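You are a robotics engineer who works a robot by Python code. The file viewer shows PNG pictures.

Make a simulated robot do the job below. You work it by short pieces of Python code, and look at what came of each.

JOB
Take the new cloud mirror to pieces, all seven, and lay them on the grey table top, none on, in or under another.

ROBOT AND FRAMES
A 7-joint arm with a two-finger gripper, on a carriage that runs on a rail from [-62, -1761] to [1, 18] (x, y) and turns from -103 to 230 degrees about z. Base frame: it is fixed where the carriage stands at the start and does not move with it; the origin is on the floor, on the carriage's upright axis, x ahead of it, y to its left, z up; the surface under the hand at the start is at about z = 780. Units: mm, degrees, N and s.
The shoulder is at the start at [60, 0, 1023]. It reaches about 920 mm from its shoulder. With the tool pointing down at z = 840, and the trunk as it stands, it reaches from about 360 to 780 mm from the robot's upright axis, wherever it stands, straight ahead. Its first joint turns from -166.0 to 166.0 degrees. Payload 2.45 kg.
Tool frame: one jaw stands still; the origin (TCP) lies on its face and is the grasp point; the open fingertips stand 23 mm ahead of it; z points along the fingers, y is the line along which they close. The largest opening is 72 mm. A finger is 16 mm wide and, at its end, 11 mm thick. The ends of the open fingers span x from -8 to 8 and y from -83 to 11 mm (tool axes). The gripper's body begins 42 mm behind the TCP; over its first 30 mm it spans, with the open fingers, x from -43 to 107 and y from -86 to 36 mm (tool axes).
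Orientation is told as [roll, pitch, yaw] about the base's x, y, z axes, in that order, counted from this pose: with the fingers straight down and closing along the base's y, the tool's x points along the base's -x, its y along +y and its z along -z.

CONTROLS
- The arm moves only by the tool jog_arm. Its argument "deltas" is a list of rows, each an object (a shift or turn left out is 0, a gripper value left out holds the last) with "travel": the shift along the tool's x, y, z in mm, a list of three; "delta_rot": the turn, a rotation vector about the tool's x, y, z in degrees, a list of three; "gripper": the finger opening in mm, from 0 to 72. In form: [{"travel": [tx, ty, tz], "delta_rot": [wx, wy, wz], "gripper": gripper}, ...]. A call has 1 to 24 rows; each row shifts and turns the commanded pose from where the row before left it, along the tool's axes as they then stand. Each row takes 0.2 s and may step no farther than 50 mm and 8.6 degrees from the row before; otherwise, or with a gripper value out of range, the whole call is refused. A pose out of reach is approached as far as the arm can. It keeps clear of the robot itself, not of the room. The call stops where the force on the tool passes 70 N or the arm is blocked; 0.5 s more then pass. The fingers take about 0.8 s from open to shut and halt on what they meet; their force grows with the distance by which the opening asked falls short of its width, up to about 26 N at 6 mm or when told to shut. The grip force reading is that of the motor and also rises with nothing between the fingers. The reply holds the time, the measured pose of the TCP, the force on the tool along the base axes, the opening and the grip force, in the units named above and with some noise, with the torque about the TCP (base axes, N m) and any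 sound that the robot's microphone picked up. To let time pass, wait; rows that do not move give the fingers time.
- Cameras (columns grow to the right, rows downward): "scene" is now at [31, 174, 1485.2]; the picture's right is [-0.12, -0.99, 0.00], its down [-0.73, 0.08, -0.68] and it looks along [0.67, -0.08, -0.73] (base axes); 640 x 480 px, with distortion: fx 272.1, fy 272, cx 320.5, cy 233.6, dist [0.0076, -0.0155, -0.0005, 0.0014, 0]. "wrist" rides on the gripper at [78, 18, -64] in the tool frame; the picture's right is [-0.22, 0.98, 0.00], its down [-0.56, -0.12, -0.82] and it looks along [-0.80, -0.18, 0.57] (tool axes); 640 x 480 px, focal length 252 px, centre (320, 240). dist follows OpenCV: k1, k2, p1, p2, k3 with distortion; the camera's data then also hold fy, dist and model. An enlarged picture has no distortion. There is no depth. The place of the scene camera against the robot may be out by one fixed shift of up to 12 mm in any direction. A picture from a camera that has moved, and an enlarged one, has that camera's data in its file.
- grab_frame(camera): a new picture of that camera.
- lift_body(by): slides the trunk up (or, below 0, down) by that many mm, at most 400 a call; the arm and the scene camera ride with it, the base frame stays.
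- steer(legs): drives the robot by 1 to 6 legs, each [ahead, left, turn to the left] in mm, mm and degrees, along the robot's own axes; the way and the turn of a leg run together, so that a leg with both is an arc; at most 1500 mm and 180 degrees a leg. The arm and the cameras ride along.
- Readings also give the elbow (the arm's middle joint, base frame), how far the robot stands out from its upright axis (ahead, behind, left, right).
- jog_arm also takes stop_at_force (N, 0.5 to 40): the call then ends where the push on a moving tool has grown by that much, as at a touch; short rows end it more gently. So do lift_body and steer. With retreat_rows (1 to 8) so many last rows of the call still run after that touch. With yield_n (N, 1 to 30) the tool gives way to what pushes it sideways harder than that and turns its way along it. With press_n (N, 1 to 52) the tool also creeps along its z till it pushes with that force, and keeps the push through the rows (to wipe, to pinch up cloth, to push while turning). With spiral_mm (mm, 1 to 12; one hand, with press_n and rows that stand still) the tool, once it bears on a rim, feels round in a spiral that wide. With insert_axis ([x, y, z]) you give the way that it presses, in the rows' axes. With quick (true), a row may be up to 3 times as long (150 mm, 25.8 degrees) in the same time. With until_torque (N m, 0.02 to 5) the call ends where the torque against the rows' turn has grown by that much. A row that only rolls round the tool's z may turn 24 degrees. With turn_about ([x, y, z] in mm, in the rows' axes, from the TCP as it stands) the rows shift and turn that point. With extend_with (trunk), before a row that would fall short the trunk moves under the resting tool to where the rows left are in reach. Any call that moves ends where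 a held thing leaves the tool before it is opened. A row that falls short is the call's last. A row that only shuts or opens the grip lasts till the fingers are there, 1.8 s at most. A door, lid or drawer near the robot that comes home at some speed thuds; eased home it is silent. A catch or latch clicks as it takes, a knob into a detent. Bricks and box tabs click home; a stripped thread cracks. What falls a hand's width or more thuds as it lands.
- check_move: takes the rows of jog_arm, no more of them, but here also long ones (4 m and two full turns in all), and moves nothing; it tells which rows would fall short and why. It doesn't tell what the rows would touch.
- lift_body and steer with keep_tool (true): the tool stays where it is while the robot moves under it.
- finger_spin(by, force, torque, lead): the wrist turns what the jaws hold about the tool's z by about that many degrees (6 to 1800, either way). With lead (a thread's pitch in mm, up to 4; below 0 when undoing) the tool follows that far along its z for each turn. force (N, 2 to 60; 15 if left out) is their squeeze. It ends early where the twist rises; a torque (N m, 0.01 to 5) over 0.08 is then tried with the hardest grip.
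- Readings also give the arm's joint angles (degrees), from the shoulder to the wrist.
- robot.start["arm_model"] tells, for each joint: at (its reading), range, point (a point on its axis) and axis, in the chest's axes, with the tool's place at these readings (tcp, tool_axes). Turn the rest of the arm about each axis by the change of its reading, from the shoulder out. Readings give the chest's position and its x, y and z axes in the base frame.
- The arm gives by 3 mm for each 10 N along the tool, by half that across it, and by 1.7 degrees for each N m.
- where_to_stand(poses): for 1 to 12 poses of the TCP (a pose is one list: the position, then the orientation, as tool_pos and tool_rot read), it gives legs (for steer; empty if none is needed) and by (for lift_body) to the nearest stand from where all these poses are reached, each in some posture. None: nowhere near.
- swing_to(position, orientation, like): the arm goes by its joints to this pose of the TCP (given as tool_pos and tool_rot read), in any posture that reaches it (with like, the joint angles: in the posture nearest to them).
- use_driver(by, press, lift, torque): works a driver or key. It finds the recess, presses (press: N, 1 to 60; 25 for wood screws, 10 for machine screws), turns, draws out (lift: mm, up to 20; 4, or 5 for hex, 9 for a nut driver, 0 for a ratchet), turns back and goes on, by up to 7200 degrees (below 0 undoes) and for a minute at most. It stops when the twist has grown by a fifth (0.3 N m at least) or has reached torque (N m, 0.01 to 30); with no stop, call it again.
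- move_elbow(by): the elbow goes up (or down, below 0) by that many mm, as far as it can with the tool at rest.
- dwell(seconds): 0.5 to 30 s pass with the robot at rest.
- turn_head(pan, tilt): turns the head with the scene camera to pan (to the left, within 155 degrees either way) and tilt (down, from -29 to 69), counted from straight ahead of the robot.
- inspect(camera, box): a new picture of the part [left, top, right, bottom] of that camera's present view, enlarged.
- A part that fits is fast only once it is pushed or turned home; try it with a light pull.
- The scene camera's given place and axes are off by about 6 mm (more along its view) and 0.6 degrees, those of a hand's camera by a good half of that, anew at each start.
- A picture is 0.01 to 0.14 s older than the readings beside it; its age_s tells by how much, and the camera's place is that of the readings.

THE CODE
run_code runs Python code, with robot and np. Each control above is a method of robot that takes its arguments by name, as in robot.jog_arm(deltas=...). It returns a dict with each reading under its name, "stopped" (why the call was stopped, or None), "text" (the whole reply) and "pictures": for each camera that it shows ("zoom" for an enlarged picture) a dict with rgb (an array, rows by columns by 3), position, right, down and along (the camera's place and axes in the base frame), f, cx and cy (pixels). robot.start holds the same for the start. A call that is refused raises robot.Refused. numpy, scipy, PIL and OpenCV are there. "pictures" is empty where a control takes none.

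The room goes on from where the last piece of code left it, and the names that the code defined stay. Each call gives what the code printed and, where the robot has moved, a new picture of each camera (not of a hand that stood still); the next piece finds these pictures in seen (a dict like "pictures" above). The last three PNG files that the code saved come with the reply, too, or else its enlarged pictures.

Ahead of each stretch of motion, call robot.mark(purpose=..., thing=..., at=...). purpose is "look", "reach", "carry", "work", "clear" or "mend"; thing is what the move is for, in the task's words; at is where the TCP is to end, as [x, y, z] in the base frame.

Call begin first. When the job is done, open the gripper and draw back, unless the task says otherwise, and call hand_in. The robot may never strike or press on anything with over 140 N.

Request:
begin()

```text
The code runs in /workdir/runs/start0.
time: 0.0
tool_pos: [380.6, -112.1, 1026.9]
tool_rot: [-0.1, 0.0, 0.0]
force: [0.8, 0.1, 0.1]
torque: [-0.01, -0.02, 0.0]
grip_width: 72.1
finger_force: 0.1
joint angles: [19.9, 7.4, 0.6, 129.7, -13.2, 50.0, -32.4]
elbow: [141.5, -32.0, 1418.2]
trunk travel left (down, up): [-506.0, 84.0]
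robot x, y, heading: [1.5, -0.3, 0.1]
stands out: [442.0, 228.0, 232.0, 1975.0]
chest position: [0.7, 0.8, 1023.5]
chest axes: [[1.0, 0.0, 0.0], [0.0, 1.0, 0.0], [0.0, 0.0, 1.0]]
head pan, tilt: [-6.6, 47.2]
at 0 s; pictures: scene, wrist
```

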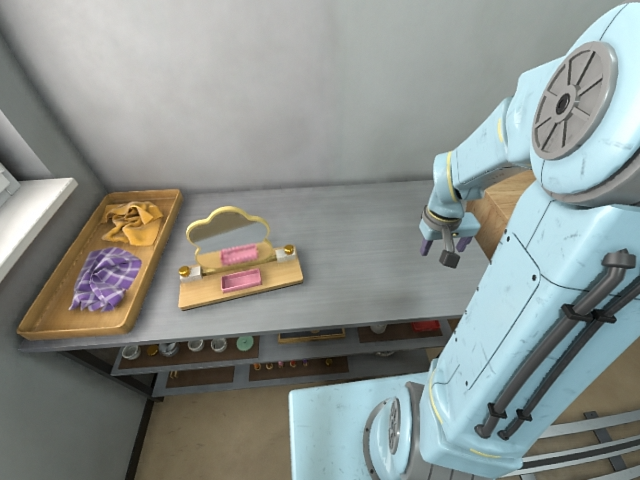

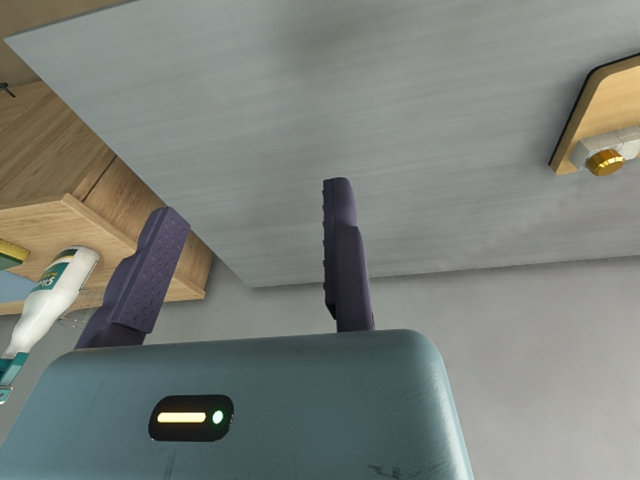

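```python
print(robot.start.keys())
print(robot.start['text'])
print(robot.start['arm_model'])
for k,v in robot.start['pictures'].items():
    print(k,{a:b for a,b in v.items() if a!='rgb'})
r=robot.inspect(camera='scene',box=[165,195,325,315])
z0=r['pictures']['zoom']
print({a:b for a,b in z0.items() if a!='rgb'}, z0['rgb'].shape)
r=robot.inspect(camera='scene',box=[170,235,250,295])
z1=r['pictures']['zoom']
r=robot.inspect(camera='scene',box=[235,230,315,290])
z2=r['pictures']['zoom']
```

```text
dict_keys(['stopped', 'text', 'time', 'tool_pos', 'tool_rot', 'force', 'torque', 'grip_width', 'finger_force', 'joint angles', 'elbow', 'trunk travel left (down, up)', 'robot x, y, heading', 'stands out', 'chest position', 'chest axes', 'head pan, tilt', 'pictures', 'arm_model'])
time: 0.0
tool_pos: [380.6, -112.1, 1026.9]
tool_rot: [-0.1, 0.0, 0.0]
force: [0.8, 0.1, 0.1]
torque: [-0.01, -0.02, 0.0]
grip_width: 72.1
finger_force: 0.1
joint angles: [19.9, 7.4, 0.6, 129.7, -13.2, 50.0, -32.4]
elbow: [141.5, -32.0, 1418.2]
trunk travel left (down, up): [-506.0, 84.0]
robot x, y, heading: [1.5, -0.3, 0.1]
stands out: [442.0, 228.0, 232.0, 1975.0]
chest position: [0.7, 0.8, 1023.5]
chest axes: [[1.0, 0.0, 0.0], [0.0, 1.0, 0.0], [0.0, 0.0, 1.0]]
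head pan, tilt: [-6.6, 47.2]
{'at': [19.89, 7.37, 0.58, 129.72, -13.22, 49.97, -32.36], 'range': [[-164.0, 164.0], [-84.0, 118.0], [-147.0, 147.0], [2.0, 147.0], [-164.0, 164.0], [-164.0, 164.0], [-172.0, 172.0]], 'point': [[60.0, 0.0, -168.4], [60.0, 0.0, 0.0], [74.7, -5.3, 120.8], [144.8, -30.2, 397.6], [237.9, -62.8, 347.7], [379.6, -112.3, 186.3], [379.6, -112.2, 116.3]], 'axis': [[0.0, 0.0, -1.0], [0.3402, 0.9404, 0.0], [0.1206, -0.0436, 0.9917], [0.3308, 0.9437, 0.0013], [0.6429, -0.2243, -0.7324], [0.4636, 0.7315, -0.5001], [0.0001, 0.0001, -1.0]], 'slides': [False, False, False, False, False, False, False], 'tcp': [379.6, -112.2, 4.7], 'tool_axes': [[-1.0, 0.0001, -0.0001], [0.0001, 1.0, 0.0001], [0.0001, 0.0001, -1.0]]}
scene {'position': array([  31. ,  174. , 1485.2]), 'right': array([-0.1152, -0.9933,  0.    ]), 'down': array([-0.7291,  0.0845, -0.6792]), 'along': array([ 0.6746, -0.0782, -0.734 ]), 'f': 272.1, 'cx': 320.5, 'cy': 233.6, 'fy': 272.0, 'dist': array([ 0.0076, -0.0155, -0.0005,  0.0014,  0.    ]), 'model': 'radial', 'age_s': 0.092}
wrist {'position': array([ 299.9,  -94.3, 1092.6]), 'right': array([2.183e-01, 9.759e-01, 6.000e-04]), 'down': array([ 0.5594, -0.1257,  0.8193]), 'along': array([ 0.7996, -0.1785, -0.5734]), 'f': 252.1, 'cx': 320.0, 'cy': 240.0, 'age_s': 0.094}
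{'position': array([  31. ,  174. , 1485.2]), 'right': array([-0.1152, -0.9933,  0.    ]), 'down': array([-0.7291,  0.0845, -0.6792]), 'along': array([ 0.6746, -0.0782, -0.734 ]), 'f': 1085.8, 'cx': 621.9, 'cy': 154.1, 'age_s': 0.092} (480, 640, 3)
at 0 s; pictures: 002_zoom.png, 003_zoom.png, 004_zoom.png
```

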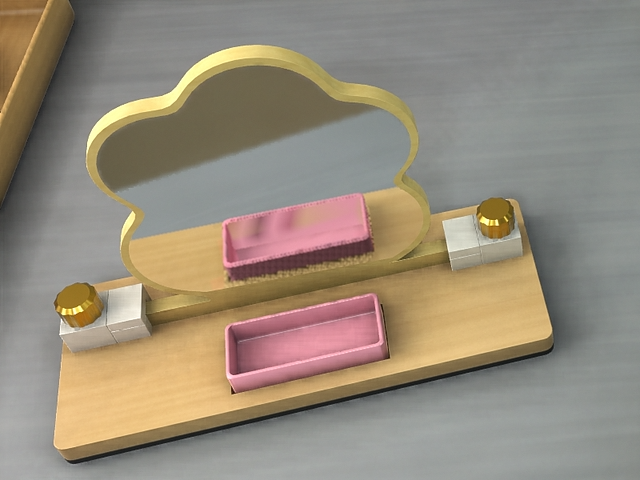

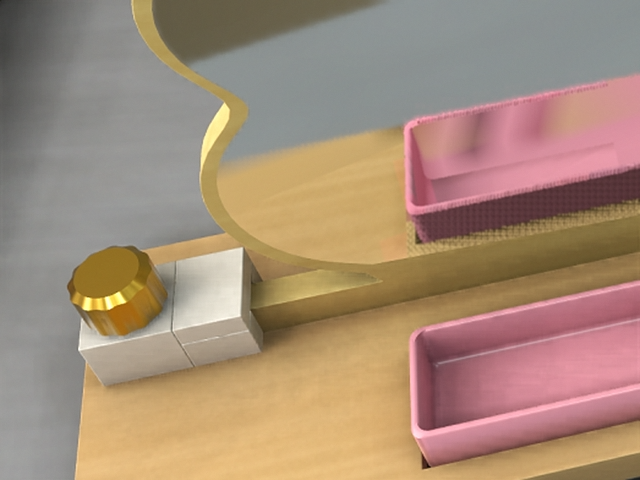

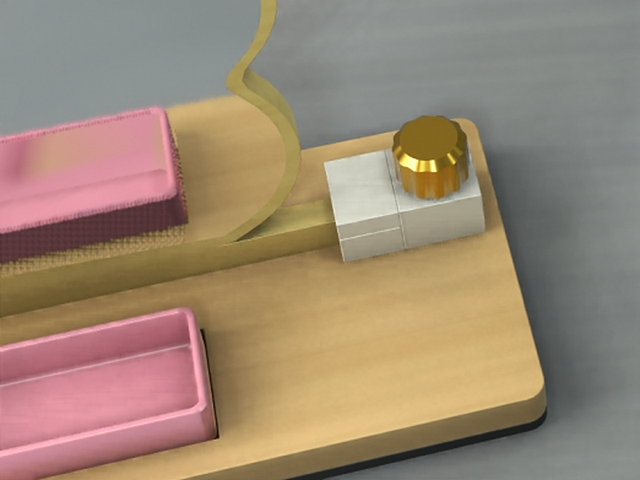

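```python
import cv2
from PIL import Image
from scipy.spatial.transform import Rotation as Rot
def ray(p,u,v):
    if 'dist' in p and p['dist'] is not None:
        K=np.array([[p['f'],0,p['cx']],[0,p.get('fy',p['f']),p['cy']],[0,0,1]])
        x,y=cv2.undistortPoints(np.array([[[u,v]]],float),K,np.array(p['dist'],float))[0,0]
    else:
        x=(u-p['cx'])/p['f']; y=(v-p['cy'])/p.get('fy',p['f'])
    d=np.array(p['along'])+x*np.array(p['right'])+y*np.array(p['down'])
    return np.array(p['position'],float),d/np.linalg.norm(d)
def onz(p,u,v,z):
    o,d=ray(p,u,v); return o+d*(z-o[2])/d[2]
def proj(p,P):
    d=np.array(P,float)-p['position']
    x,y,z=d@p['right'],d@p['down'],d@p['along']
    x=x/z;y=y/z
    if 'dist' in p and p['dist'] is not None:
        k1,k2,p1,p2,k3=p['dist']; r2=x*x+y*y
        x,y=(x*(1+k1*r2+k2*r2**2)+2*p1*x*y+p2*(r2+2*x*x), y*(1+k1*r2+k2*r2**2)+p1*(r2+2*y*y)+2*p2*x*y)
    return np.stack([p['cx']+p['f']*x,p['cy']+p.get('fy',p['f'])*y],-1)
def tri(obs):
    A=np.zeros((3,3));b=np.zeros(3)
    for p,u,v in obs:
        o,d=ray(p,u,v);M=np.eye(3)-np.outer(d,d);A+=M;b+=M@o
    X=np.linalg.solve(A,b)
    return X,[float(np.linalg.norm(np.cross(X-ray(p,u,v)[0],ray(p,u,v)[1]))) for p,u,v in obs]
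np.set_printoptions(precision=1,suppress=True)
S0=robot.start['pictures']['scene'];W0=robot.start['pictures']['wrist']
for n,(u,v) in dict(fl=(18,349),fr=(460,316),bl=(108,193),br=(432,180),tray_fr=(127,333),tray_br=(181,192)).items(): print(n,onz(S0,u,v,780))
for n,(u,v) in dict(fl=(70,463),fr=(551,351)).items(): print(n,onz(z0,u,v,780))
for n,(u,v) in dict(a=(3,39),b=(253,287)).items(): print('w',n,onz(W0,u,v,780))
w1=robot.inspect(camera='wrist',box=[534,105,640,185])['pictures']['zoom']
z3=robot.inspect(camera='scene',box=[170,255,215,289])['pictures']['zoom']
z4=robot.inspect(camera='scene',box=[265,237,310,271])['pictures']['zoom']
```

```text
fl [364.8 923.9 780. ]
fr [ 327.6 -246.7  780. ]
bl [1005.5  941.7  780. ]
br [ 936.2 -413.9  780. ]
tray_fr [381.8 649.4 780. ]
tray_br [976.8 642.6 780. ]
fl [430.8 516.8 780. ]
fr [483.4 175.6 780. ]
w a [ 320.  -426.8  780. ]
w b [ 928.3 -437.   780. ]
at 0 s; pictures: 005_zoom.png, 006_zoom.png, 007_zoom.png
```

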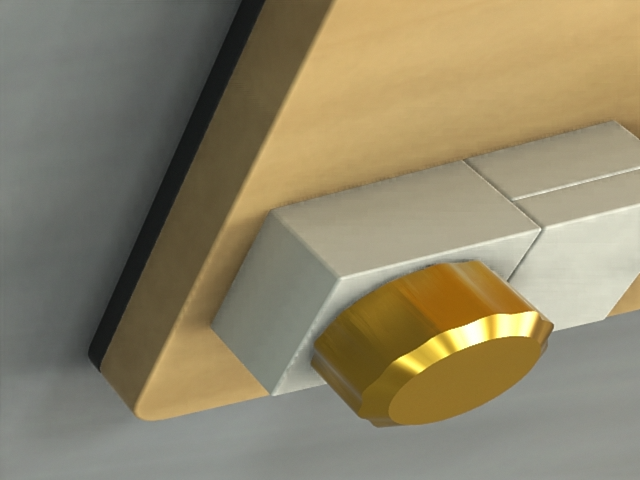

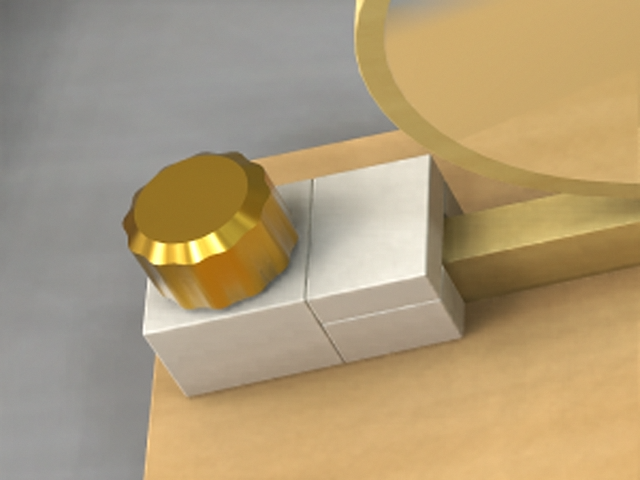

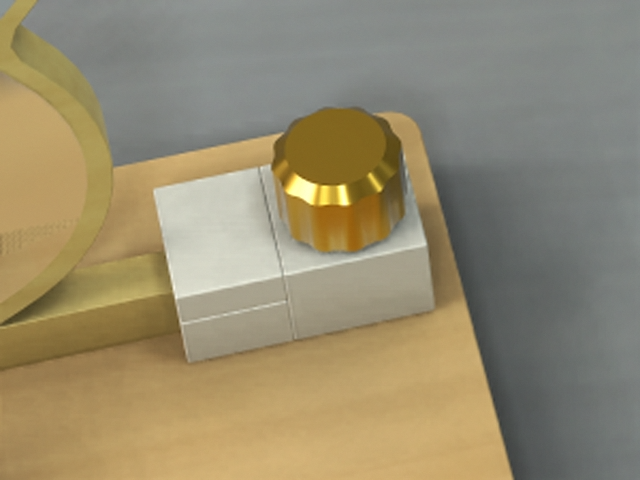

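```python
pts=dict(frt=((428,246),(341,277)),frb=((434,309),(273,210)),st=((283,275),(541,229)),sb=((294,339),(465,160)),sm=((287,301),(513,201)),flb=((189,361),(615,121)),knob=((336,146),(465,381)))
for n,(a,b) in pts.items():
    print(n,*tri([(z4,*a),(w1,*b)]))
```

```text
frt [561.7 191.2 822.7] [0.16704946167864462, 0.16704946167843512]
frb [562.3 191.4 798.8] [0.02593012645504292, 0.025930126455089533]
st [557.6 223.6 822.5] [0.26000526337867136, 0.2600052633787733]
sb [557.1 223.3 799.2] [0.06050159110792266, 0.06050159110824325]
sm [557.1 223.5 813.7] [0.2428797579753332, 0.24287975797547975]
flb [553.4 246.9 799.5] [0.03887162143475189, 0.03887162143487412]
knob [575.5 209.4 843.8] [0.2678862861472375, 0.26788628614714677]
at 0 s; pictures: none, as the robot has not moved
```

```python
print('R clamp top', [onz(z4,u,v,822.7) for u,v in [(428,246),(283,275),(176,297),(154,188),(260,167)]])
print('L clamp top', [onz(z3,u,v,822.7) for u,v in [(143,333),(306,300),(426,277),(429,155),(314,178)]])
print('L clamp bot', [onz(z3,u,v,799) for u,v in [(189,397),(344,363),(461,338)]])
print('L knob', onz(z3,191,198,843.5), 'R knob',onz(z4,336,146,843.5))
print('knob dia', [onz(z4,u,v,840) for u,v in [(271,160),(404,150)]],[onz(z3,u,v,840) for u,v in [(122,223),(268,192)]])
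print('base top', [onz(z0,u,v,799) for u,v in [(53,449),(555,335),(516,196)]])
print('bar bottom front', onz(z3,466,301,799), onz(z4,180,332,799))
for h in (809,811,813):
    print(h,'bar top', onz(z3,444,260,h),onz(z3,445,217,h), onz(z4,172,290,h),onz(z4,164,252,h))
for h in (811,815,819,823):
    print(h,'tray rim', [onz(z0,u,v,h) for u,v in [(225,325),(378,292),(386,344),(227,378)]])
print('pocket',[onz(z0,u,v,799) for u,v in [(232,394),(390,358),(383,304)]])
z5=robot.inspect(camera='scene',box=[180,200,280,275])['pictures']['zoom']
z6=robot.inspect(camera='scene',box=[213,258,269,300])['pictures']['zoom']
```

```text
R clamp top [array([561.5, 191.2, 822.7]), array([557. , 223.6, 822.7]), array([553.6, 247.1, 822.7]), array([585.3, 251.8, 822.7]), array([588.7, 227.9, 822.7])]
L clamp top [array([510.7, 526.3, 822.7]), array([515.1, 494.4, 822.7]), array([518.2, 470.6, 822.7]), array([550.3, 475.8, 822.7]), array([546.9, 499.1, 822.7])]
L clamp bot [array([510.2, 525.5, 799. ]), array([515.1, 494.6, 799. ]), array([518.7, 470.9, 799. ])]
L knob [528.5 513.1 843.5] R knob [575.3 209.4 843.5]
knob dia [array([575.9, 224. , 840. ]), array([575.4, 194.6, 840. ])] [array([526.3, 527.6, 840. ]), array([530.9, 499.4, 840. ])]
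base top [array([432.2, 521.5, 799. ]), array([484.8, 171.6, 799. ]), array([624.7, 193.8, 799. ])]
bar bottom front [528.2 471.5 799. ] [562.2 248.9 799. ]
809 bar top [532.3 473.7 809. ] [543.7 475.5 809. ] [566.5 249.5 809. ] [577.7 251.3 809. ]
811 bar top [530.8 472.8 811. ] [542.2 474.6 811. ] [564.9 249.3 811. ] [576. 251. 811.]
813 bar top [529.3 472.  813. ] [540.7 473.8 813. ] [563.3 249.1 813. ] [574.4 250.8 813. ]
811 tray rim [array([513.6, 413.1, 811. ]), array([530.6, 301.9, 811. ]), array([483.3, 294.5, 811. ]), array([467.7, 405.8, 811. ])]
815 tray rim [array([510.8, 411.7, 815. ]), array([527.7, 301.2, 815. ]), array([480.6, 293.8, 815. ]), array([465.1, 404.4, 815. ])]
819 tray rim [array([507.9, 410.2, 819. ]), array([524.7, 300.4, 819. ]), array([477.9, 293. , 819. ]), array([462.5, 403. , 819. ])]
823 tray rim [array([505. , 408.8, 823. ]), array([521.7, 299.7, 823. ]), array([475.3, 292.3, 823. ]), array([459.9, 401.7, 823. ])]
pocket [array([461.7, 404.6, 799. ]), array([478.8, 293.3, 799. ]), array([527.8, 300. , 799. ])]
at 0 s; pictures: 008_zoom.png, 009_zoom.png
```

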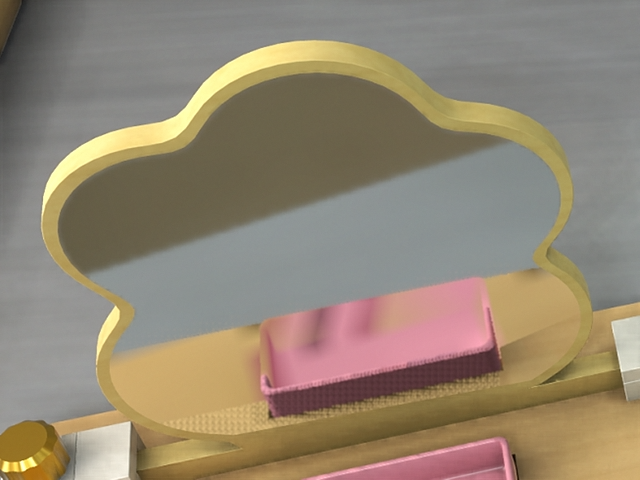

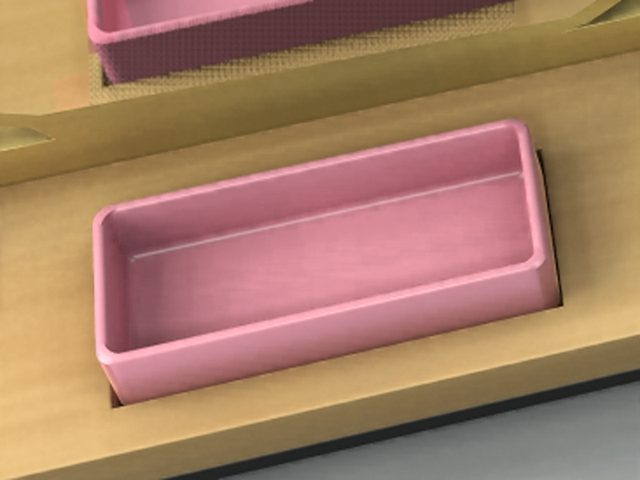

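```python
KL=np.array([528.5,513.1]);KR=np.array([575.3,209.4])
C=np.r_[(KL+KR)/2,0];U=np.r_[(KL-KR)/np.linalg.norm(KL-KR),0];V=np.array([U[1],-U[0],0]);Z=np.array([0,0,1.])
print(C,U*100,V*100,np.degrees(np.arctan2(V[1],V[0])),np.linalg.norm(KL-KR))
def loc(P): d=np.array(P)-C; return np.array([d@U,d@V,d[2]])
def glob(u,v,z): return C+u*U+v*V+z*Z
def onv(p,a,b,v):
    o,d=ray(p,a,b); t=(v-(o-C)@V)/(d@V); return o+t*d
for uv in [(315,60),(185,140),(110,152),(43,230),(122,310),(98,385),(240,447),(540,384),(583,320),(535,257),(568,190),(500,125),(443,120)]:
    print(uv,loc(onv(z5,*uv,-6)))
print('back top',loc(onv(z5,315,40,6)))
print('bar',loc(onz(z3,466,301,799)),loc(onz(z4,180,332,799)))
print('clamp',[loc(onz(z4,u,v,822.7)) for u,v in [(428,246),(283,275),(176,297),(154,188),(260,167)]])
print('clamp',[loc(onz(z3,u,v,822.7)) for u,v in [(143,333),(306,300),(426,277),(429,155),(314,178)]])
print('base',[loc(onz(z0,u,v,799)) for u,v in [(53,449),(555,335),(516,196)]])
print('pocket',[loc(onz(z6,u,v,799)) for u,v in [(112,408),(563,305),(541,149)]])
for h in (815,818,821): print(h,[loc(onz(z6,u,v,h)) for u,v in [(97,367),(548,264),(526,117),(93,210)]])
print(robot.where_to_stand(poses=[[575,209,850,0,0,0],[528,513,850,0,0,0],[528,513,850,0,0,90],[552,361,950,0,0,99],[552,361,950,0,0,-81]])['text'])
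```

```text
[551.9 361.2   0. ] [-15.2  98.8   0. ] [98.8 15.2  0. ] 8.760338420692598 307.2847702050982
(315, 60) [ -21.5   -6.  1036.8]
(185, 140) [  34.8   -6.  1008.4]
(110, 152) [  62.4   -6.  1009.2]
(43, 230) [ 98.7  -6.  975. ]
(122, 310) [ 85.7  -6.  921.1]
(98, 385) [109.4  -6.  877.4]
(240, 447) [ 66.3  -6.  814.5]
(540, 384) [-73.9  -6.  814.1]
(583, 320) [-100.1   -6.   854.3]
(535, 257) [-85.2  -6.  903.5]
(568, 190) [-105.2   -6.   941.2]
(500, 125) [-83.5  -6.  986. ]
(443, 120) [-61.9  -6.  994.4]
back top [ -22.     6.  1036.6]
bar [112.6  -6.6 799. ] [-112.6   -7.   799. ]
clamp [array([-169.5,  -16.4,  822.7]), array([-136.9,  -15.9,  822.7]), array([-113. ,  -15.7,  822.7]), array([-113.2,   16.4,  822.7]), array([-137.4,   16.1,  822.7])]
clamp [array([169.4, -15.6, 822.7]), array([137.2, -16. , 822.7]), array([113.2, -16.7, 822.7]), array([113.4,  15.9, 822.7]), array([137. ,  16.1, 822.7])]
base [array([176.7, -93.9, 799. ]), array([-177.2,  -95.2,  799. ]), array([-176.6,   46.4,  799. ])]
pocket [array([ 56.9, -82.8, 799. ]), array([-55.6, -82.7, 799. ]), array([-56. , -32.6, 799. ])]
815 [array([ 56.3, -80.8, 815. ]), array([-54.7, -80.4, 815. ]), array([-54.6, -33.3, 815. ]), array([ 56.1, -33. , 815. ])]
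818 [array([ 55.6, -82.8, 818. ]), array([-54.9, -82.4, 818. ]), array([-54.8, -35.5, 818. ]), array([ 55.3, -35.3, 818. ])]
821 [array([ 54.9, -84.9, 821. ]), array([-55.1, -84.5, 821. ]), array([-55.1, -37.8, 821. ]), array([ 54.6, -37.6, 821. ])]
legs: [[0.5, 15.0, 0.0], [0.0, 0.0, 15.0]]
by: 0.0
at 0 s; pictures: scene, wrist
```

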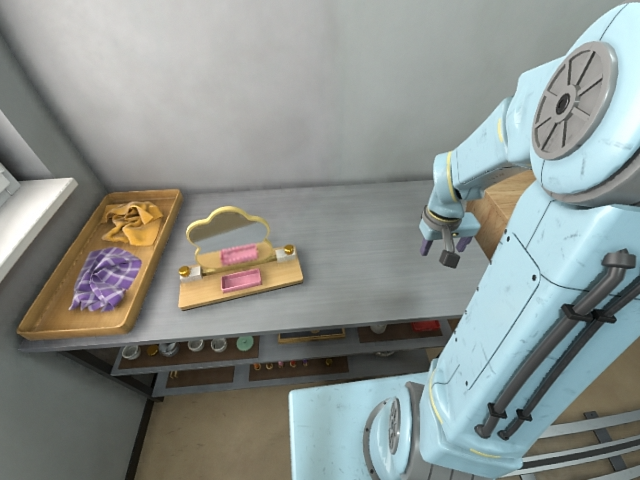

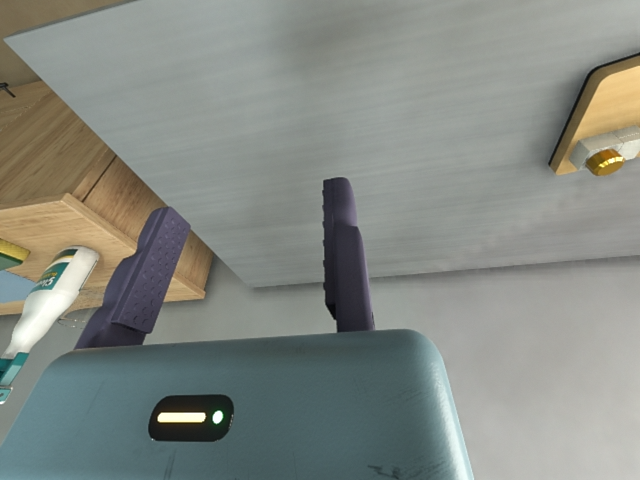

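```python
g1=robot.inspect(camera='scene',box=[380,170,520,275])['pictures']['zoom']
g2=robot.inspect(camera='scene',box=[360,60,640,280])['pictures']['zoom']
def Rtool(rpy):
    return Rot.from_euler('xyz',rpy,degrees=True).as_matrix()@np.diag([-1.,1,-1])
P0=np.array(robot.start['tool_pos']);R0=Rtool(robot.start['tool_rot'])
im=g1['rgb'].copy()
def drawbox(im,p,P,R,xs,ys,zs,col):
    cs=np.array([[x,y,z] for x in xs for y in ys for z in zs],float)
    q=proj(p,P+cs@R.T)
    for i in range(8):
        for j in range(i+1,8):
            if bin(i^j).count('1')==1: cv2.line(im,tuple(int(round(t)) for t in q[i]),tuple(int(round(t)) for t in q[j]),col,1,cv2.LINE_AA)
drawbox(im,g1,P0,R0,(-43,107),(-86,36),(-42,-72),(255,0,0))
drawbox(im,g1,P0,R0,(-8,8),(0,11),(23,-42),(0,255,0))
drawbox(im,g1,P0,R0,(-8,8),(-72,-83),(23,-42),(0,255,0))
Image.fromarray(g1['rgb']).save('a.png');Image.fromarray(im).save('b.png');Image.fromarray(g2['rgb']).save('c.png')
```

```text
at 0 s; pictures: a.png, b.png, c.png
```

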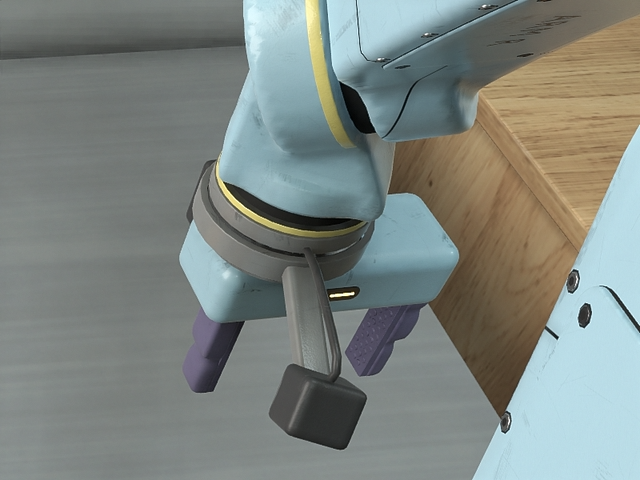

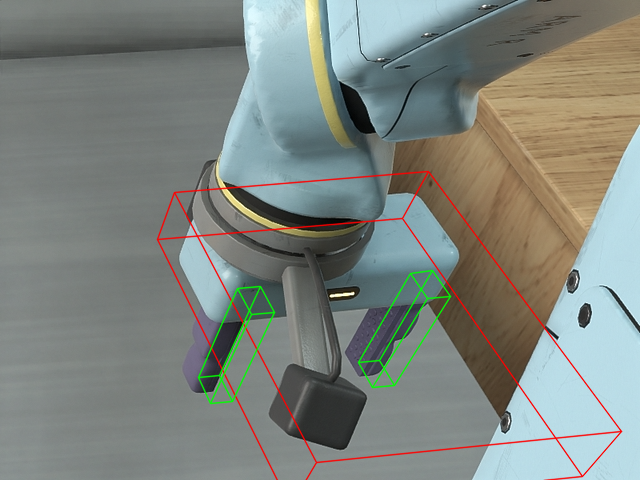

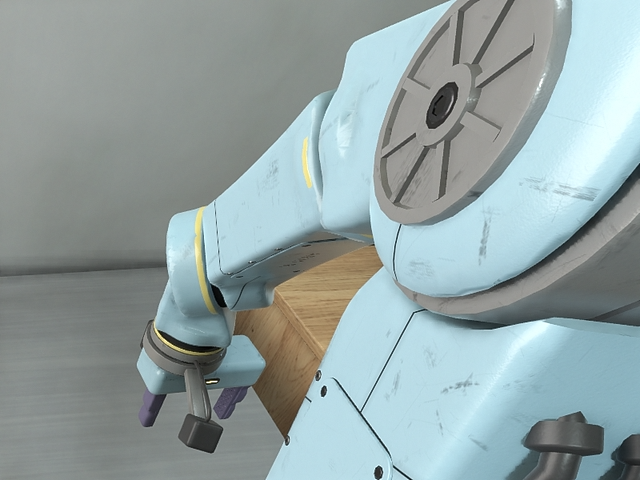

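```python
def toolcam(p,P,R):
    q=dict(p); q['position']=R.T@(p['position']-P)
    for k in ('right','down','along'): q[k]=R.T@p[k]
    return q
WT=toolcam(W0,P0,R0); print(WT['position'],WT['along']*100)
def onax(p,u,v,ax,val):
    o,d=ray(p,u,v); return o+d*(val-o[ax])/d[ax]
print('body edge',onax(WT,75,350,2,-42),onax(WT,415,330,2,-42))
print('fixed finger',[onax(WT,u,v,0,8) for u,v in [(324,180),(349,179),(336,331),(374,329),(357,226)]])
print('moving finger',[onax(WT,u,v,0,8) for u,v in [(167,207),(152,212),(110,321),(76,347)]])
GT=toolcam(g1,P0,R0)
# shift so that the finger tips agree
print(proj(GT,[8,0,23]),proj(GT,[8,-72,23]),proj(GT,[-8,-72,23]))
GT['cx']-=14;GT['cy']-=11
print('body top',[onax(GT,u,v,2,-72) for u,v in [(180,258),(215,297),(458,262),(420,195)]])
print('body bottom',[onax(GT,u,v,2,-42) for u,v in [(213,322),(432,301)]])
print('flange',[onax(GT,u,v,2,-90) for u,v in [(193,200),(374,226),(300,266)]])
print('cam',[onax(GT,u,v,2,-70) for u,v in [(268,415),(342,450),(367,397),(287,364)]])
wz=robot.inspect(camera='wrist',box=[60,150,400,405])['pictures']['zoom']
wz2=robot.inspect(camera='scene',box=[410,200,490,270])['pictures']['zoom']
```

```text
[ 80.7  17.7 -65.7] [-80.  -17.7  57.4]
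body edge [  -9.6 -110.6  -42. ] [-10.8  29.9 -42. ]
fixed finger [array([ 8. ,  3.4, 17.7]), array([ 8. , 14. , 15.6]), array([  8. ,   6.1, -45.8]), array([  8. ,  16.8, -45.9]), array([ 8. , 15.2, -9.5])]
moving finger [array([  8. , -74.5,  17.8]), array([  8. , -82.2,  16.1]), array([  8. , -76.3, -37.2]), array([  8. , -85.9, -45.6])]
[231.6 400.6] [372.5 387.1] [357.7 362.1]
body top [array([  5. ,  44.8, -72. ]), array([ 28.5,  38.5, -72. ]), array([ 21.2, -72.6, -72. ]), array([-20.3, -77.2, -72. ])]
body bottom [array([ 17.7,  26. , -42. ]), array([ 17.2, -76.3, -42. ])]
flange [array([-11.5,  37.8, -90. ]), array([ 12.6, -31.8, -90. ]), array([ 31.1,   9.1, -90. ])]
cam [array([ 88.1,  40.6, -70. ]), array([107.1,  19.6, -70. ]), array([ 84.3,  -1.4, -70. ]), array([ 64.8,  22.6, -70. ])]
at 0 s; pictures: 014_zoom.png, 015_zoom.png
```

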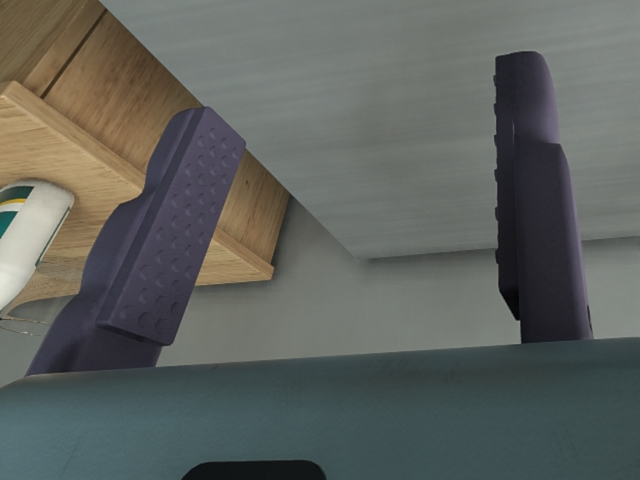

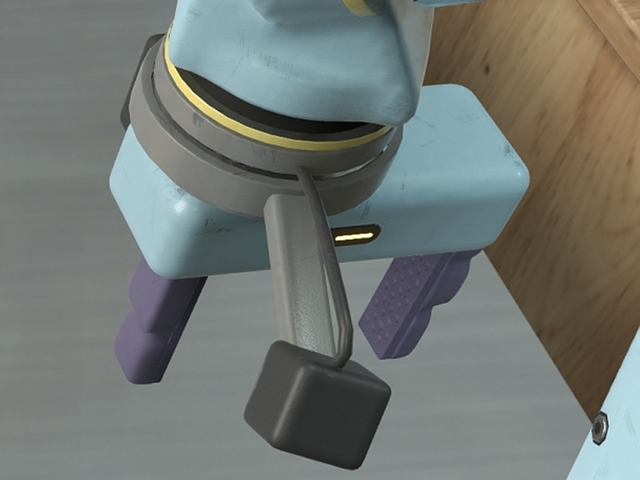

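```python
print('refl',proj(z5,glob(55,70,818)),proj(z5,glob(-55,70,818)))
out_px=[(240,447),(170,440),(120,415),(98,385),(98,360),(122,310),(75,280),(48,250),(41,220),(60,180),(110,152),(185,140),(215,95),(260,70),(315,60),(380,72),(443,120),(500,125),(545,150),(570,190),(560,230),(535,257),(570,285),(586,320),(575,360),(540,384)]
OUT=np.array([loc(onv(z5,*uv,-6))[[0,2]] for uv in out_px])
print(loc(onv(z5,574,195,6)),loc(onv(z5,593,320,6)))
OUT[OUT[:,0]<-80,0]-=2.5
from scipy.spatial import cKDTree
mp=[]
for u in np.arange(-112,112,2.):
    for z in np.arange(800,1042,2.):
        if cv2.pointPolygonTest(OUT.astype(np.float32),(u,z),True)>-1: mp+= [glob(u,-6,z),glob(u,6,z)]
MT=cKDTree(np.array(mp))
def boxpts(xs,ys,zs,s=5):
    g=[np.linspace(a,b,max(2,int(abs(b-a)/s)+1)) for a,b in (xs,ys,zs)]
    return np.array(np.meshgrid(*g)).reshape(3,-1).T
def cyl(r,z0_,z1_): return np.array([[r*np.cos(a),r*np.sin(a),z] for a in np.linspace(0,2*np.pi,40) for z in np.linspace(z0_,z1_,12)])
HAND=dict(body=boxpts((-23,23),(-86,34),(-42,-75)),fl=np.r_[cyl(38,-66,-115),boxpts((-45,-30),(-22,22),(-66,-95))],wr=cyl(55,-125,-230),cam=boxpts((62,107),(-4,40),(-45,-95)))
def Rlean(yaw,tilt):  # lean toward the camera side (tool +x)
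    return Rot.from_euler('z',yaw,degrees=True).as_matrix()@Rot.from_euler('y',-tilt,degrees=True).as_matrix()@np.diag([-1.,1,-1])
print(Rlean(0,30)*100)
G=np.array([0,-14.5,17.])
for nm,K,yaws in (('R',KR,range(-30,230,20)),('L',KL,range(-190,70,20))):
    print(nm,list(yaws))
    for tilt in (0,15,20,25,30,35):
        row=[]
        for yaw in yaws:
            R=Rlean(yaw,tilt);P=np.r_[K,835]-R@G
            d={k:MT.query(P+h@R.T)[0].min() for k,h in HAND.items()}
            k=min(d,key=d.get);row.append('%3d%s'%(d[k],k[0]))
        print(tilt,' '.join(row),'cam z',(P+HAND['cam']@R.T)[:,2].min().round())
```

```text
refl [258.9 316.3] [482.1 271.9]
[-107.3    6.   925.3] [-104.6    6.   838.8]
[[-86.6   0.   50. ]
 [  0.  100.    0. ]
 [-50.    0.  -86.6]]
R [-30, -10, 10, 30, 50, 70, 90, 110, 130, 150, 170, 190, 210]
0   0f   0b   0f   0f   0f   0f   1f   1f  10w   3b   0b   0b   0b cam z 897.0
15   0f   0f   1b   4f   6f  17f  24f  24f  24f  25b   7b   0b   0b cam z 867.0
20   0f   0b   3b   8f  13f  25f  31f  32f  31f  31b  12b   0b   0b cam z 857.0
25   0f   0b   8b  11f  21f  32f  39f  39f  37f  36b  18b   1b   0b cam z 846.0
30   0f   0b   9f  17f  29f  40f  47f  47f  44f  41b  23b   2b   0b cam z 835.0
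35   0w   4b  13f  24f  37f  48f  55f  55f  52f  46b  28b   7b   0b cam z 824.0
L [-190, -170, -150, -130, -110, -90, -70, -50, -30, -10, 10, 30, 50]
0   0b   1b   0b   0w   1w   2w   5w   9w   3b   0b   0b   0b   5b cam z 897.0
15   0b   1w   6b  17f  28f  35f  36f  31b  19b   4b   0b   0b   0b cam z 867.0
20   0b   3b  11b  24f  35f  43f  44f  37b  25b   9b   0b   0b   0b cam z 857.0
25   0b   3b  17b  31f  43f  50b  49b  42b  30b  15b   1b   0b   0b cam z 846.0
30   0b   5b  22b  37b  48b  55b  54b  47b  35b  20b   2b   0b   0b cam z 835.0
35   0b  10b  27b  42b  53b  60b  59b  52b  40b  25b   7b   0b   0b cam z 824.0
at 0 s; pictures: none, as the robot has not moved
```

```python
AM=robot.start['arm_model']
Q0=np.array(AM['at']);PT=np.array(AM['point']);AX=np.array(AM['axis']);AX/=np.linalg.norm(AX,axis=1)[:,None];RG=np.array(AM['range'])
def fk(q,chest):
    R=np.eye(3);t=np.zeros(3);ps=[];axs=[]
    for i in range(7):
        ps.append(R@PT[i]+t);axs.append(R@AX[i])
        Ri=Rot.from_rotvec(AX[i]*np.radians(q[i]-Q0[i])).as_matrix()
        t=R@(PT[i]-Ri@PT[i])+t;R=R@Ri
    cp,cR=chest
    return cp+cR@(R@np.array(AM['tcp'])+t),cR@R@np.array(AM['tool_axes']).T,cp+np.array(ps)@cR.T,np.array(axs)@cR.T
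def ik(P,R,q,chest,it=40):
    q=q.copy()
    for _ in range(it):
        p,r,ps,axs=fk(q,chest)
        e=np.r_[(P-p)/300,Rot.from_matrix(R@r.T).as_rotvec()]
        if np.linalg.norm(e)<1e-4:break
        J=np.r_[np.cross(axs,p-ps).T/300,axs.T]
        dq=J.T@np.linalg.solve(J@J.T+1e-3*np.eye(6),e)
        q=np.clip(q+np.degrees(dq)*min(1,0.2/np.abs(dq).max()),RG[:,0],RG[:,1])
    return q,np.linalg.norm(e[:3])*300+np.degrees(np.linalg.norm(e[3:]))
def chest_at(h,y=0,z=1023.5): return np.array([0.7,y,z]),Rot.from_euler('z',h,degrees=True).as_matrix()
def interp(Pa,Ra,Pb,Rb,ds=40,da=8,pivot=np.zeros(3)):
    rv=Rot.from_matrix(Rb@Ra.T).as_rotvec()
    n=int(max(1,np.ceil(np.linalg.norm(Pb-Pa)/ds),np.ceil(np.degrees(np.linalg.norm(rv))/da)))
    A=Pa+Ra@pivot;B=Pb+Rb@pivot;o=[]
    for i in range(1,n+1):
        R=Rot.from_rotvec(rv*i/n).as_matrix()@Ra
        o.append((A+(B-A)*i/n-R@pivot,R))
    return o
def kpose(K,yaw,tilt,z=835,g=G):
    R=Rlean(yaw,tilt);return np.r_[K[:2],z]-R@g,R
def sim(keys,chest,q=None):
    q=Q0.copy() if q is None else q.copy()
    P,R=fk(q,chest)[:2]
    for nm,(Pb,Rb) in keys:
        em=0
        for p,r in interp(P,R,Pb,Rb):
            q,e=ik(p,r,q,chest);em=max(em,e)
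        P,R=Pb,Rb
        print(nm,q.round(),'err %.1f'%em,'elbow',fk(q,chest)[2][3].round())
    return q
for h,y in ((0,0),(20,15)):
    print('heading',h)
    sim([('R%d'%a,kpose(KR,a,30)) for a in (30,65,100,135,170,100,30)]+[('L%d'%a,kpose(KL,a,25)) for a in (-15,-45,-65,-85,-105,-125,-145)],chest_at(h,y))
```

```text
heading 0
R30 [-17.  43.   7. 116.   4. -10.  -8.] err 0.0 elbow [ 350.   93. 1295.]
R65 [ 10.  50.  36. 112. -28.   7. -31.] err 0.0 elbow [ 392.  -38. 1259.]
R100 [ 23.  64.  56. 101. -44.  41. -72.] err 0.0 elbow [ 419. -117. 1180.]
R135 [  19.   71.   60.   86.  -53.   73. -115.] err 0.0 elbow [ 440.  -97. 1138.]
R170 [  10.   72.   56.   73.  -64.   98. -157.] err 0.0 elbow [ 454.  -35. 1126.]
R100 [ 24.  65.  58. 101. -47.  41. -71.] err 0.0 elbow [ 419. -121. 1175.]
R30 [-19.  43.   4. 116.  -7. -10.   4.] err 0.0 elbow [ 347.  102. 1296.]
L-15 [-73.  72. -47.  59.  11.  59.  42.] err 0.0 elbow [ 201.  370. 1123.]
L-45 [-68.  81. -56.  37.   4.  90.  62.] err 0.0 elbow [ 244.  362. 1063.]
L-65 [-55.  90. -52.   5. -12. 122.  73.] err 10.3 elbow [ 319.  315. 1003.]
L-85 [-53.  89. -23.   5. -39. 128.  88.] err 31.1 elbow [316. 316. 995.]
L-105 [-51.  88.  -3.   5. -55. 133. 104.] err 43.8 elbow [317. 316. 996.]
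L-125 [-49.  88.  10.   5. -62. 136. 122.] err 47.3 elbow [ 324.  310. 1000.]
L-145 [-46.  88.  20.   5. -64. 137. 141.] err 46.2 elbow [ 334.  302. 1002.]
heading 20
R30 [ 11.  43.  12. 118.   9. -11. -18.] err 0.0 elbow [ 356.   89. 1296.]
R65 [ 36.  51.  37. 113. -22.   8. -42.] err 0.0 elbow [ 384.  -32. 1258.]
R100 [ 46.  63.  54. 101. -39.  41. -79.] err 0.0 elbow [ 405.  -99. 1189.]
R135 [  42.   69.   57.   87.  -50.   73. -120.] err 0.0 elbow [ 428.  -79. 1149.]
R170 [  33.   71.   53.   74.  -63.   98. -160.] err 0.0 elbow [ 445.  -20. 1136.]
R100 [ 47.  64.  55. 101. -42.  42. -78.] err 0.0 elbow [ 405. -104. 1184.]
R30 [  9.  43.  10. 118.  -1. -11.  -8.] err 0.0 elbow [ 353.   97. 1297.]
L-15 [-56.  71. -52.  69.  21.  54.  34.] err 0.0 elbow [ 182.  408. 1133.]
L-45 [-52.  79. -61.  52.  14.  82.  56.] err 0.0 elbow [ 211.  408. 1081.]
L-65 [-46.  84. -65.  36.   9. 102.  69.] err 0.0 elbow [ 254.  391. 1052.]
L-85 [-36.  87. -58.  17.  -4. 123.  83.] err 4.9 elbow [ 310.  355. 1027.]
L-105 [-31.  83. -18.  17. -37. 125. 106.] err 19.5 elbow [ 325.  343. 1033.]
L-125 [-25.  83.   7.  17. -55. 128. 126.] err 24.5 elbow [ 340.  329. 1037.]
L-145 [-21.  83.  20.  17. -61. 129. 146.] err 23.9 elbow [ 355.  314. 1037.]
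at 0 s; pictures: none, as the robot has not moved
```

```python
def clear(P,R): return min(MT.query(P+h@R.T)[0].min() for h in HAND.values())
L1=np.linalg.norm(PT[3]-PT[1]);L2=np.linalg.norm(PT[5]-PT[3]);print(L1,L2)
ch=chest_at(0)
for q4 in (17,25,30,35,40,50):
    q=Q0.copy();q[3]=q4;ps=fk(q,ch)[2];print(q4,np.linalg.norm(ps[5]-ps[1]).round(1),end='; ')
print()
for h,y in ((0,0),(25,17),(40,17)):
    cp,cR=chest_at(h,y);sh=cp+cR@PT[1]
    for tilt in (10,12,15,18,20,25,-35,-45,-55):
        ok=[]
        for yaw in (range(-180,30,5) if tilt>0 else range(60,260,5)):
            P,R=kpose(KL,yaw,tilt);w=P-181.6*R[:,2]
            if np.linalg.norm(w-sh)<720 and clear(P,R)>11: ok.append(yaw)
        print(h,tilt,ok[:1],ok[-1:],len(ok)*5)
def rpy(R): return Rot.from_matrix(R@np.diag([-1.,1,-1])).as_euler('xyz',degrees=True)
def pl(PR): return [float(x) for x in np.r_[PR[0],rpy(PR[1])]]
for t in (12,15,18):
    print(t,robot.where_to_stand(poses=[pl(kpose(KL,a,t)) for a in (-25,-60,-100,-135)]+[pl(kpose(KR,a,30)) for a in (30,100,170)])['text'])
```

```text
407.66265465455626 326.3727010642894
17 733.4; 25 729.5; 30 725.2; 35 719.6; 40 712.7; 50 694.8; 
0 10 [-60] [-30] 35
0 12 [-55] [-25] 35
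0 15 [-50] [-20] 35
0 18 [-50] [-15] 40
0 20 [-45] [-15] 35
0 25 [-45] [-10] 40
0 -35 [] [] 0
0 -45 [130] [130] 5
0 -55 [135] [155] 25
25 10 [-125] [-30] 100
25 12 [-135] [-25] 115
25 15 [-140] [-20] 100
25 18 [-85] [-15] 75
25 20 [-80] [-15] 70
25 25 [-70] [-10] 65
25 -35 [] [] 0
25 -45 [115] [130] 20
25 -55 [120] [155] 40
40 10 [-125] [-30] 100
40 12 [-135] [-25] 115
40 15 [-140] [-20] 125
40 18 [-90] [-15] 80
40 20 [-85] [-15] 75
40 25 [-70] [-10] 65
40 -35 [] [] 0
40 -45 [115] [130] 20
40 -55 [120] [155] 40
12 legs: None
by: None
15 legs: None
by: None
18 legs: None
by: None
at 0 s; pictures: scene, wrist
```

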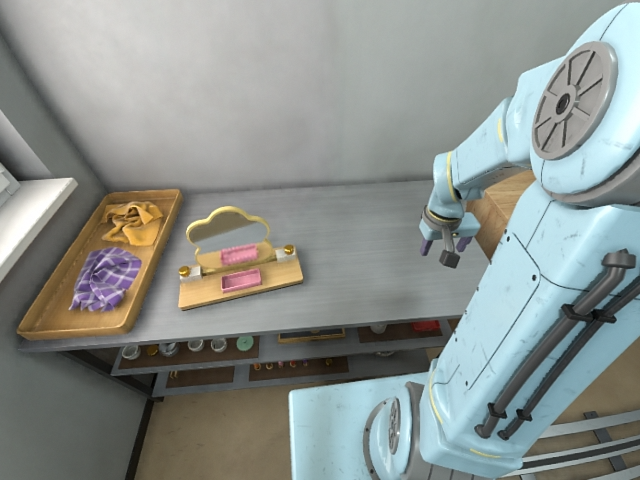

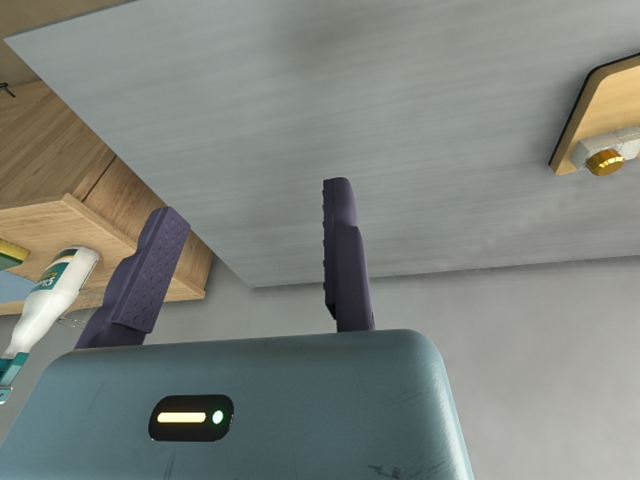

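```python
def wts(ps): return robot.where_to_stand(poses=[pl(p) for p in ps])['text'].replace('\n',' ')
print('R',wts([kpose(KR,a,30) for a in (30,100,170)]))
print('R',wts([kpose(KR,a,25) for a in (40,100,165)]))
for t,ys in ((12,(-25,-60,-90)),(12,(-25,-60,-110)),(12,(-25,-135)),(15,(-25,-60,-80)),(15,(-25,-60,-100)),(20,(-15,-60)),(20,(-15,-75))):
    print(t,ys,wts([kpose(KL,a,t) for a in ys]))
def rows_from(P,R,path):
    rows=[]
    for it in path:
        p,r=it[0],it[1]
        d={'travel':[float(x) for x in R.T@(p-P)],'delta_rot':[float(x) for x in Rot.from_matrix(R.T@r).as_rotvec(degrees=True)]}
        if len(it)>2 and it[2] is not None: d['gripper']=float(it[2])
        rows.append(d);P,R=p,r
    return rows
print(robot.check_move(deltas=rows_from(P0,R0,[kpose(KR,40,28,900)]+[kpose(KR,a,28) for a in (40,70,100,130,165,100,40)]))['text'])
```

```text
R legs: [[0.5, 15.0, 0.0]] by: 0.0
R legs: [[0.5, 15.0, 0.0]] by: 0.0
12 (-25, -60, -90) legs: None by: None
12 (-25, -60, -110) legs: None by: None
12 (-25, -135) legs: None by: None
15 (-25, -60, -80) legs: None by: None
15 (-25, -60, -100) legs: None by: None
20 (-15, -60) legs: None by: None
20 (-15, -75) legs: None by: None
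every row is in reach
at 0 s; pictures: scene, wrist
```

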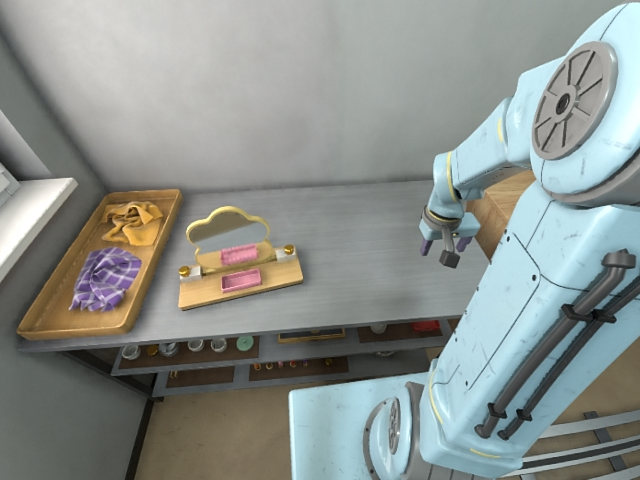

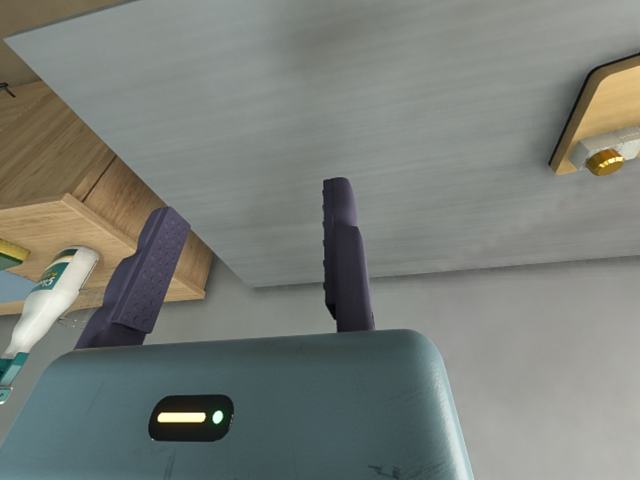

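```python
def equiv(PR,h,y):
    cp,cR=chest_at(h,y);c0,_=chest_at(0,0)
    return c0+cR.T@(PR[0]-cp),cR.T@PR[1]
for h,y in ((0,0),(30,16)):
  for t,ys in ((12,(-30,-50,-70,-90,-110,-130)),(15,(-25,-50,-70,-90,-110,-130)),(20,(-15,-40,-55,-70,-85,-100)),(25,(-10,-30,-45,-60,-75))):
    path=[equiv(p,h,y) for p in [kpose(KL,ys[0],t,880)]+[kpose(KL,a,t) for a in ys]]
    print(h,t,[round(np.linalg.norm(p-181.6*r[:,2]-[60.7,0,1023.5])) for p,r in path])
    print('   ',robot.check_move(deltas=rows_from(P0,R0,path))['text'])
print(wts([kpose(KL,-30,15)]),wts([kpose(KL,-40,15)]),wts([kpose(KL,-50,15)]))
```

```text
0 12 [703, 701, 715, 727, 735, 738, 736]
    would fall short: row 6, 7 (row 6: the arm is stretched; short by 4.0 mm and 14.0 degrees; another posture of the arm reaches the last pose; with extend_with the robot looks for a place from which the rows are in reach)
0 15 [697, 695, 717, 732, 742, 747, 746]
    would fall short: row 5, 6, 7 (row 5: the arm is stretched; short by 3.0 mm and 14.0 degrees; no clear posture reaches the last pose from here; it does with the tool turned by [23.0, -19.0, 0.0] degrees about the base axes; with extend_with the robot looks for a place from which the rows are in reach)
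0 20 [681, 679, 709, 726, 741, 752, 760]
    would fall short: row 5, 6, 7 (row 5: the arm is stretched; short by 2.0 mm and 4.0 degrees; no clear posture reaches the last pose from here; it does with the tool turned by [30.0, -5.0, 0.0] degrees about the base axes; with extend_with the robot looks for a place from which the rows are in reach)
0 25 [667, 666, 696, 718, 738, 754]
    would fall short: row 6 (row 6: the arm is stretched; short by 5.0 mm and 16.0 degrees; no clear posture reaches the last pose from here; it does with the tool turned by [25.0, -13.0, 9.0] degrees about the base axes; with extend_with the robot looks for a place from which the rows are in reach)
30 12 [673, 671, 686, 698, 706, 710, 709]
    every row is in reach
30 15 [666, 664, 687, 702, 714, 719, 719]
    every row is in reach
30 20 [650, 648, 678, 695, 710, 722, 731]
    every row is in reach
30 25 [636, 635, 664, 686, 706, 724]
    every row is in reach
legs: [[0.5, 15.0, 0.0]] by: 0.0 legs: [[0.5, 15.0, 0.0]] by: 0.0 legs: [[0.5, 15.0, 0.0], [0.0, 0.0, 15.0]] by: 0.0
at 0 s; pictures: scene, wrist
```

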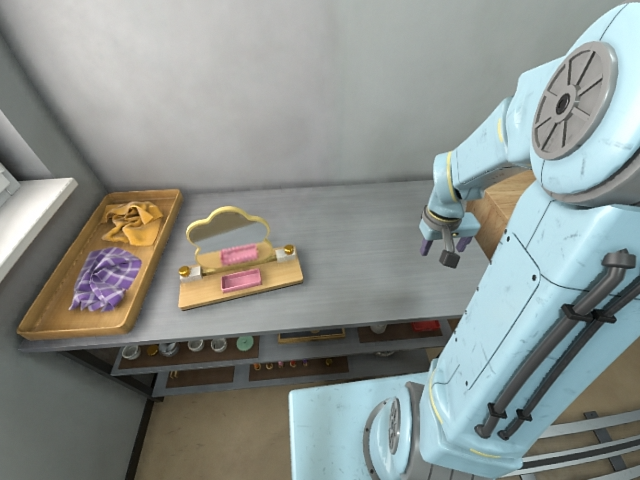

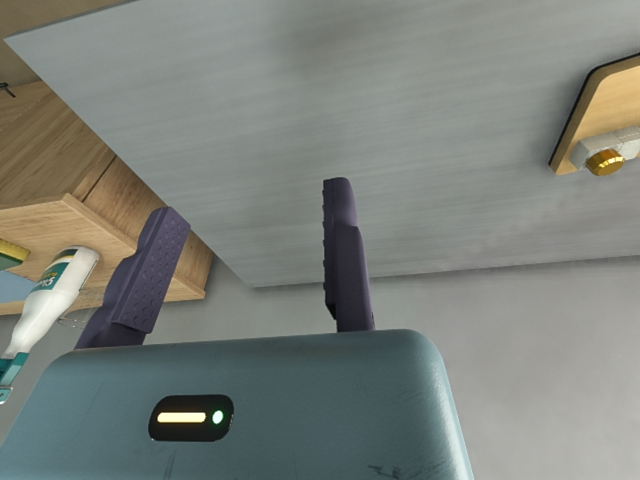

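```python
robot.mark(purpose='reach',thing='right gold knob of the cloud mirror',at=[560,215,850])
r=robot.steer(legs=[[4,15,28]])
print(r['text'])
r=robot.grab_frame(camera='wrist');print(r['text'],r.keys())
```

```text
time: 1.9
tool_pos: [387.8, 97.7, 1028.3]
tool_rot: [-0.1, 0.1, 28.5]
force: [0.8, 0.2, -0.4]
torque: [-0.01, -0.03, -0.04]
grip_width: 72.1
finger_force: 0.1
joint angles: [19.9, 7.4, 0.6, 129.7, -13.2, 50.0, -32.3]
elbow: [143.0, 58.1, 1417.6]
trunk travel left (down, up): [-506.0, 84.0]
robot x, y, heading: [-0.6, 13.0, 28.3]
stands out: [442.0, 1111.0, 245.0, 1776.0]
chest position: [1.6, 14.6, 1023.0]
chest axes: [[0.8798, 0.4754, -0.0001], [-0.4754, 0.8798, 0.0], [0.0001, 0.0, 1.0]]
head pan, tilt: [-6.6, 47.2]
taken dict_keys(['stopped', 'text', 'taken', 'pictures'])
at 2 s; pictures: scene, wrist
```

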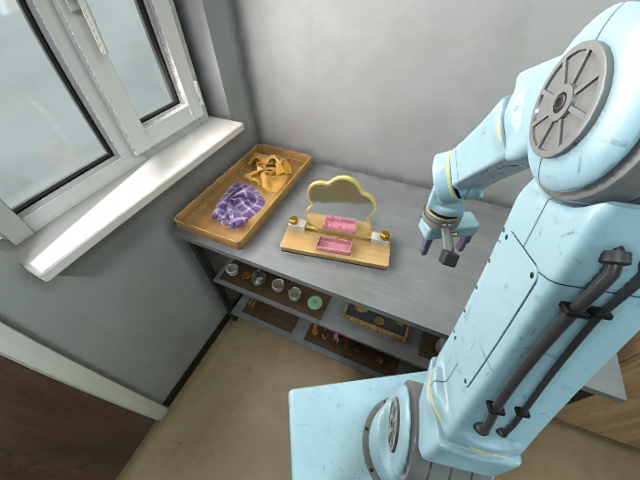

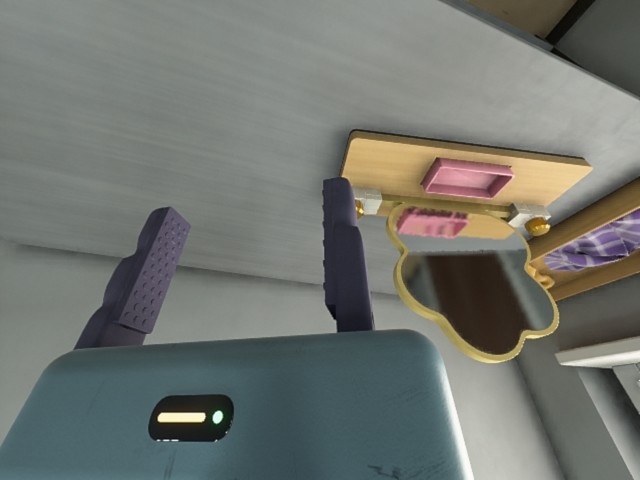

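```python
S1=seen['scene'];W1=seen['wrist']
def zoom(cam,box,n=8):
    p=robot.inspect(camera=cam,box=box)['pictures']['zoom']
    return avgpose(p,cam,n)
def avgpose(p,cam,n=8):
    ps=[robot.grab_frame(camera=cam)['pictures'][cam] for _ in range(n)]
    p=dict(p);p['sd']=np.std([x['position'] for x in ps],0)
    for k in ('position','right','down','along'): p[k]=np.mean([x[k] for x in ps],0)
    p['cam']=cam
    return p
a1=zoom('wrist',[335,120,495,240]);a2=zoom('wrist',[460,140,600,245]);a3=zoom('scene',[270,170,402,269])
print(a1['position'],a2['position'],a1['sd'],a3['position'],a3['sd'])
for n,p in (('a',a1),('b',a2),('c',a3)): Image.fromarray(p['rgb']).save(n+'.png')
```

```text
[ 311.3   72.8 1091.1] [ 311.3   72.8 1091.1] [0. 0. 0.] [ -54.4  182.9 1485.2] [0. 0. 0.]
at 2 s; pictures: a.png, b.png, c.png
```

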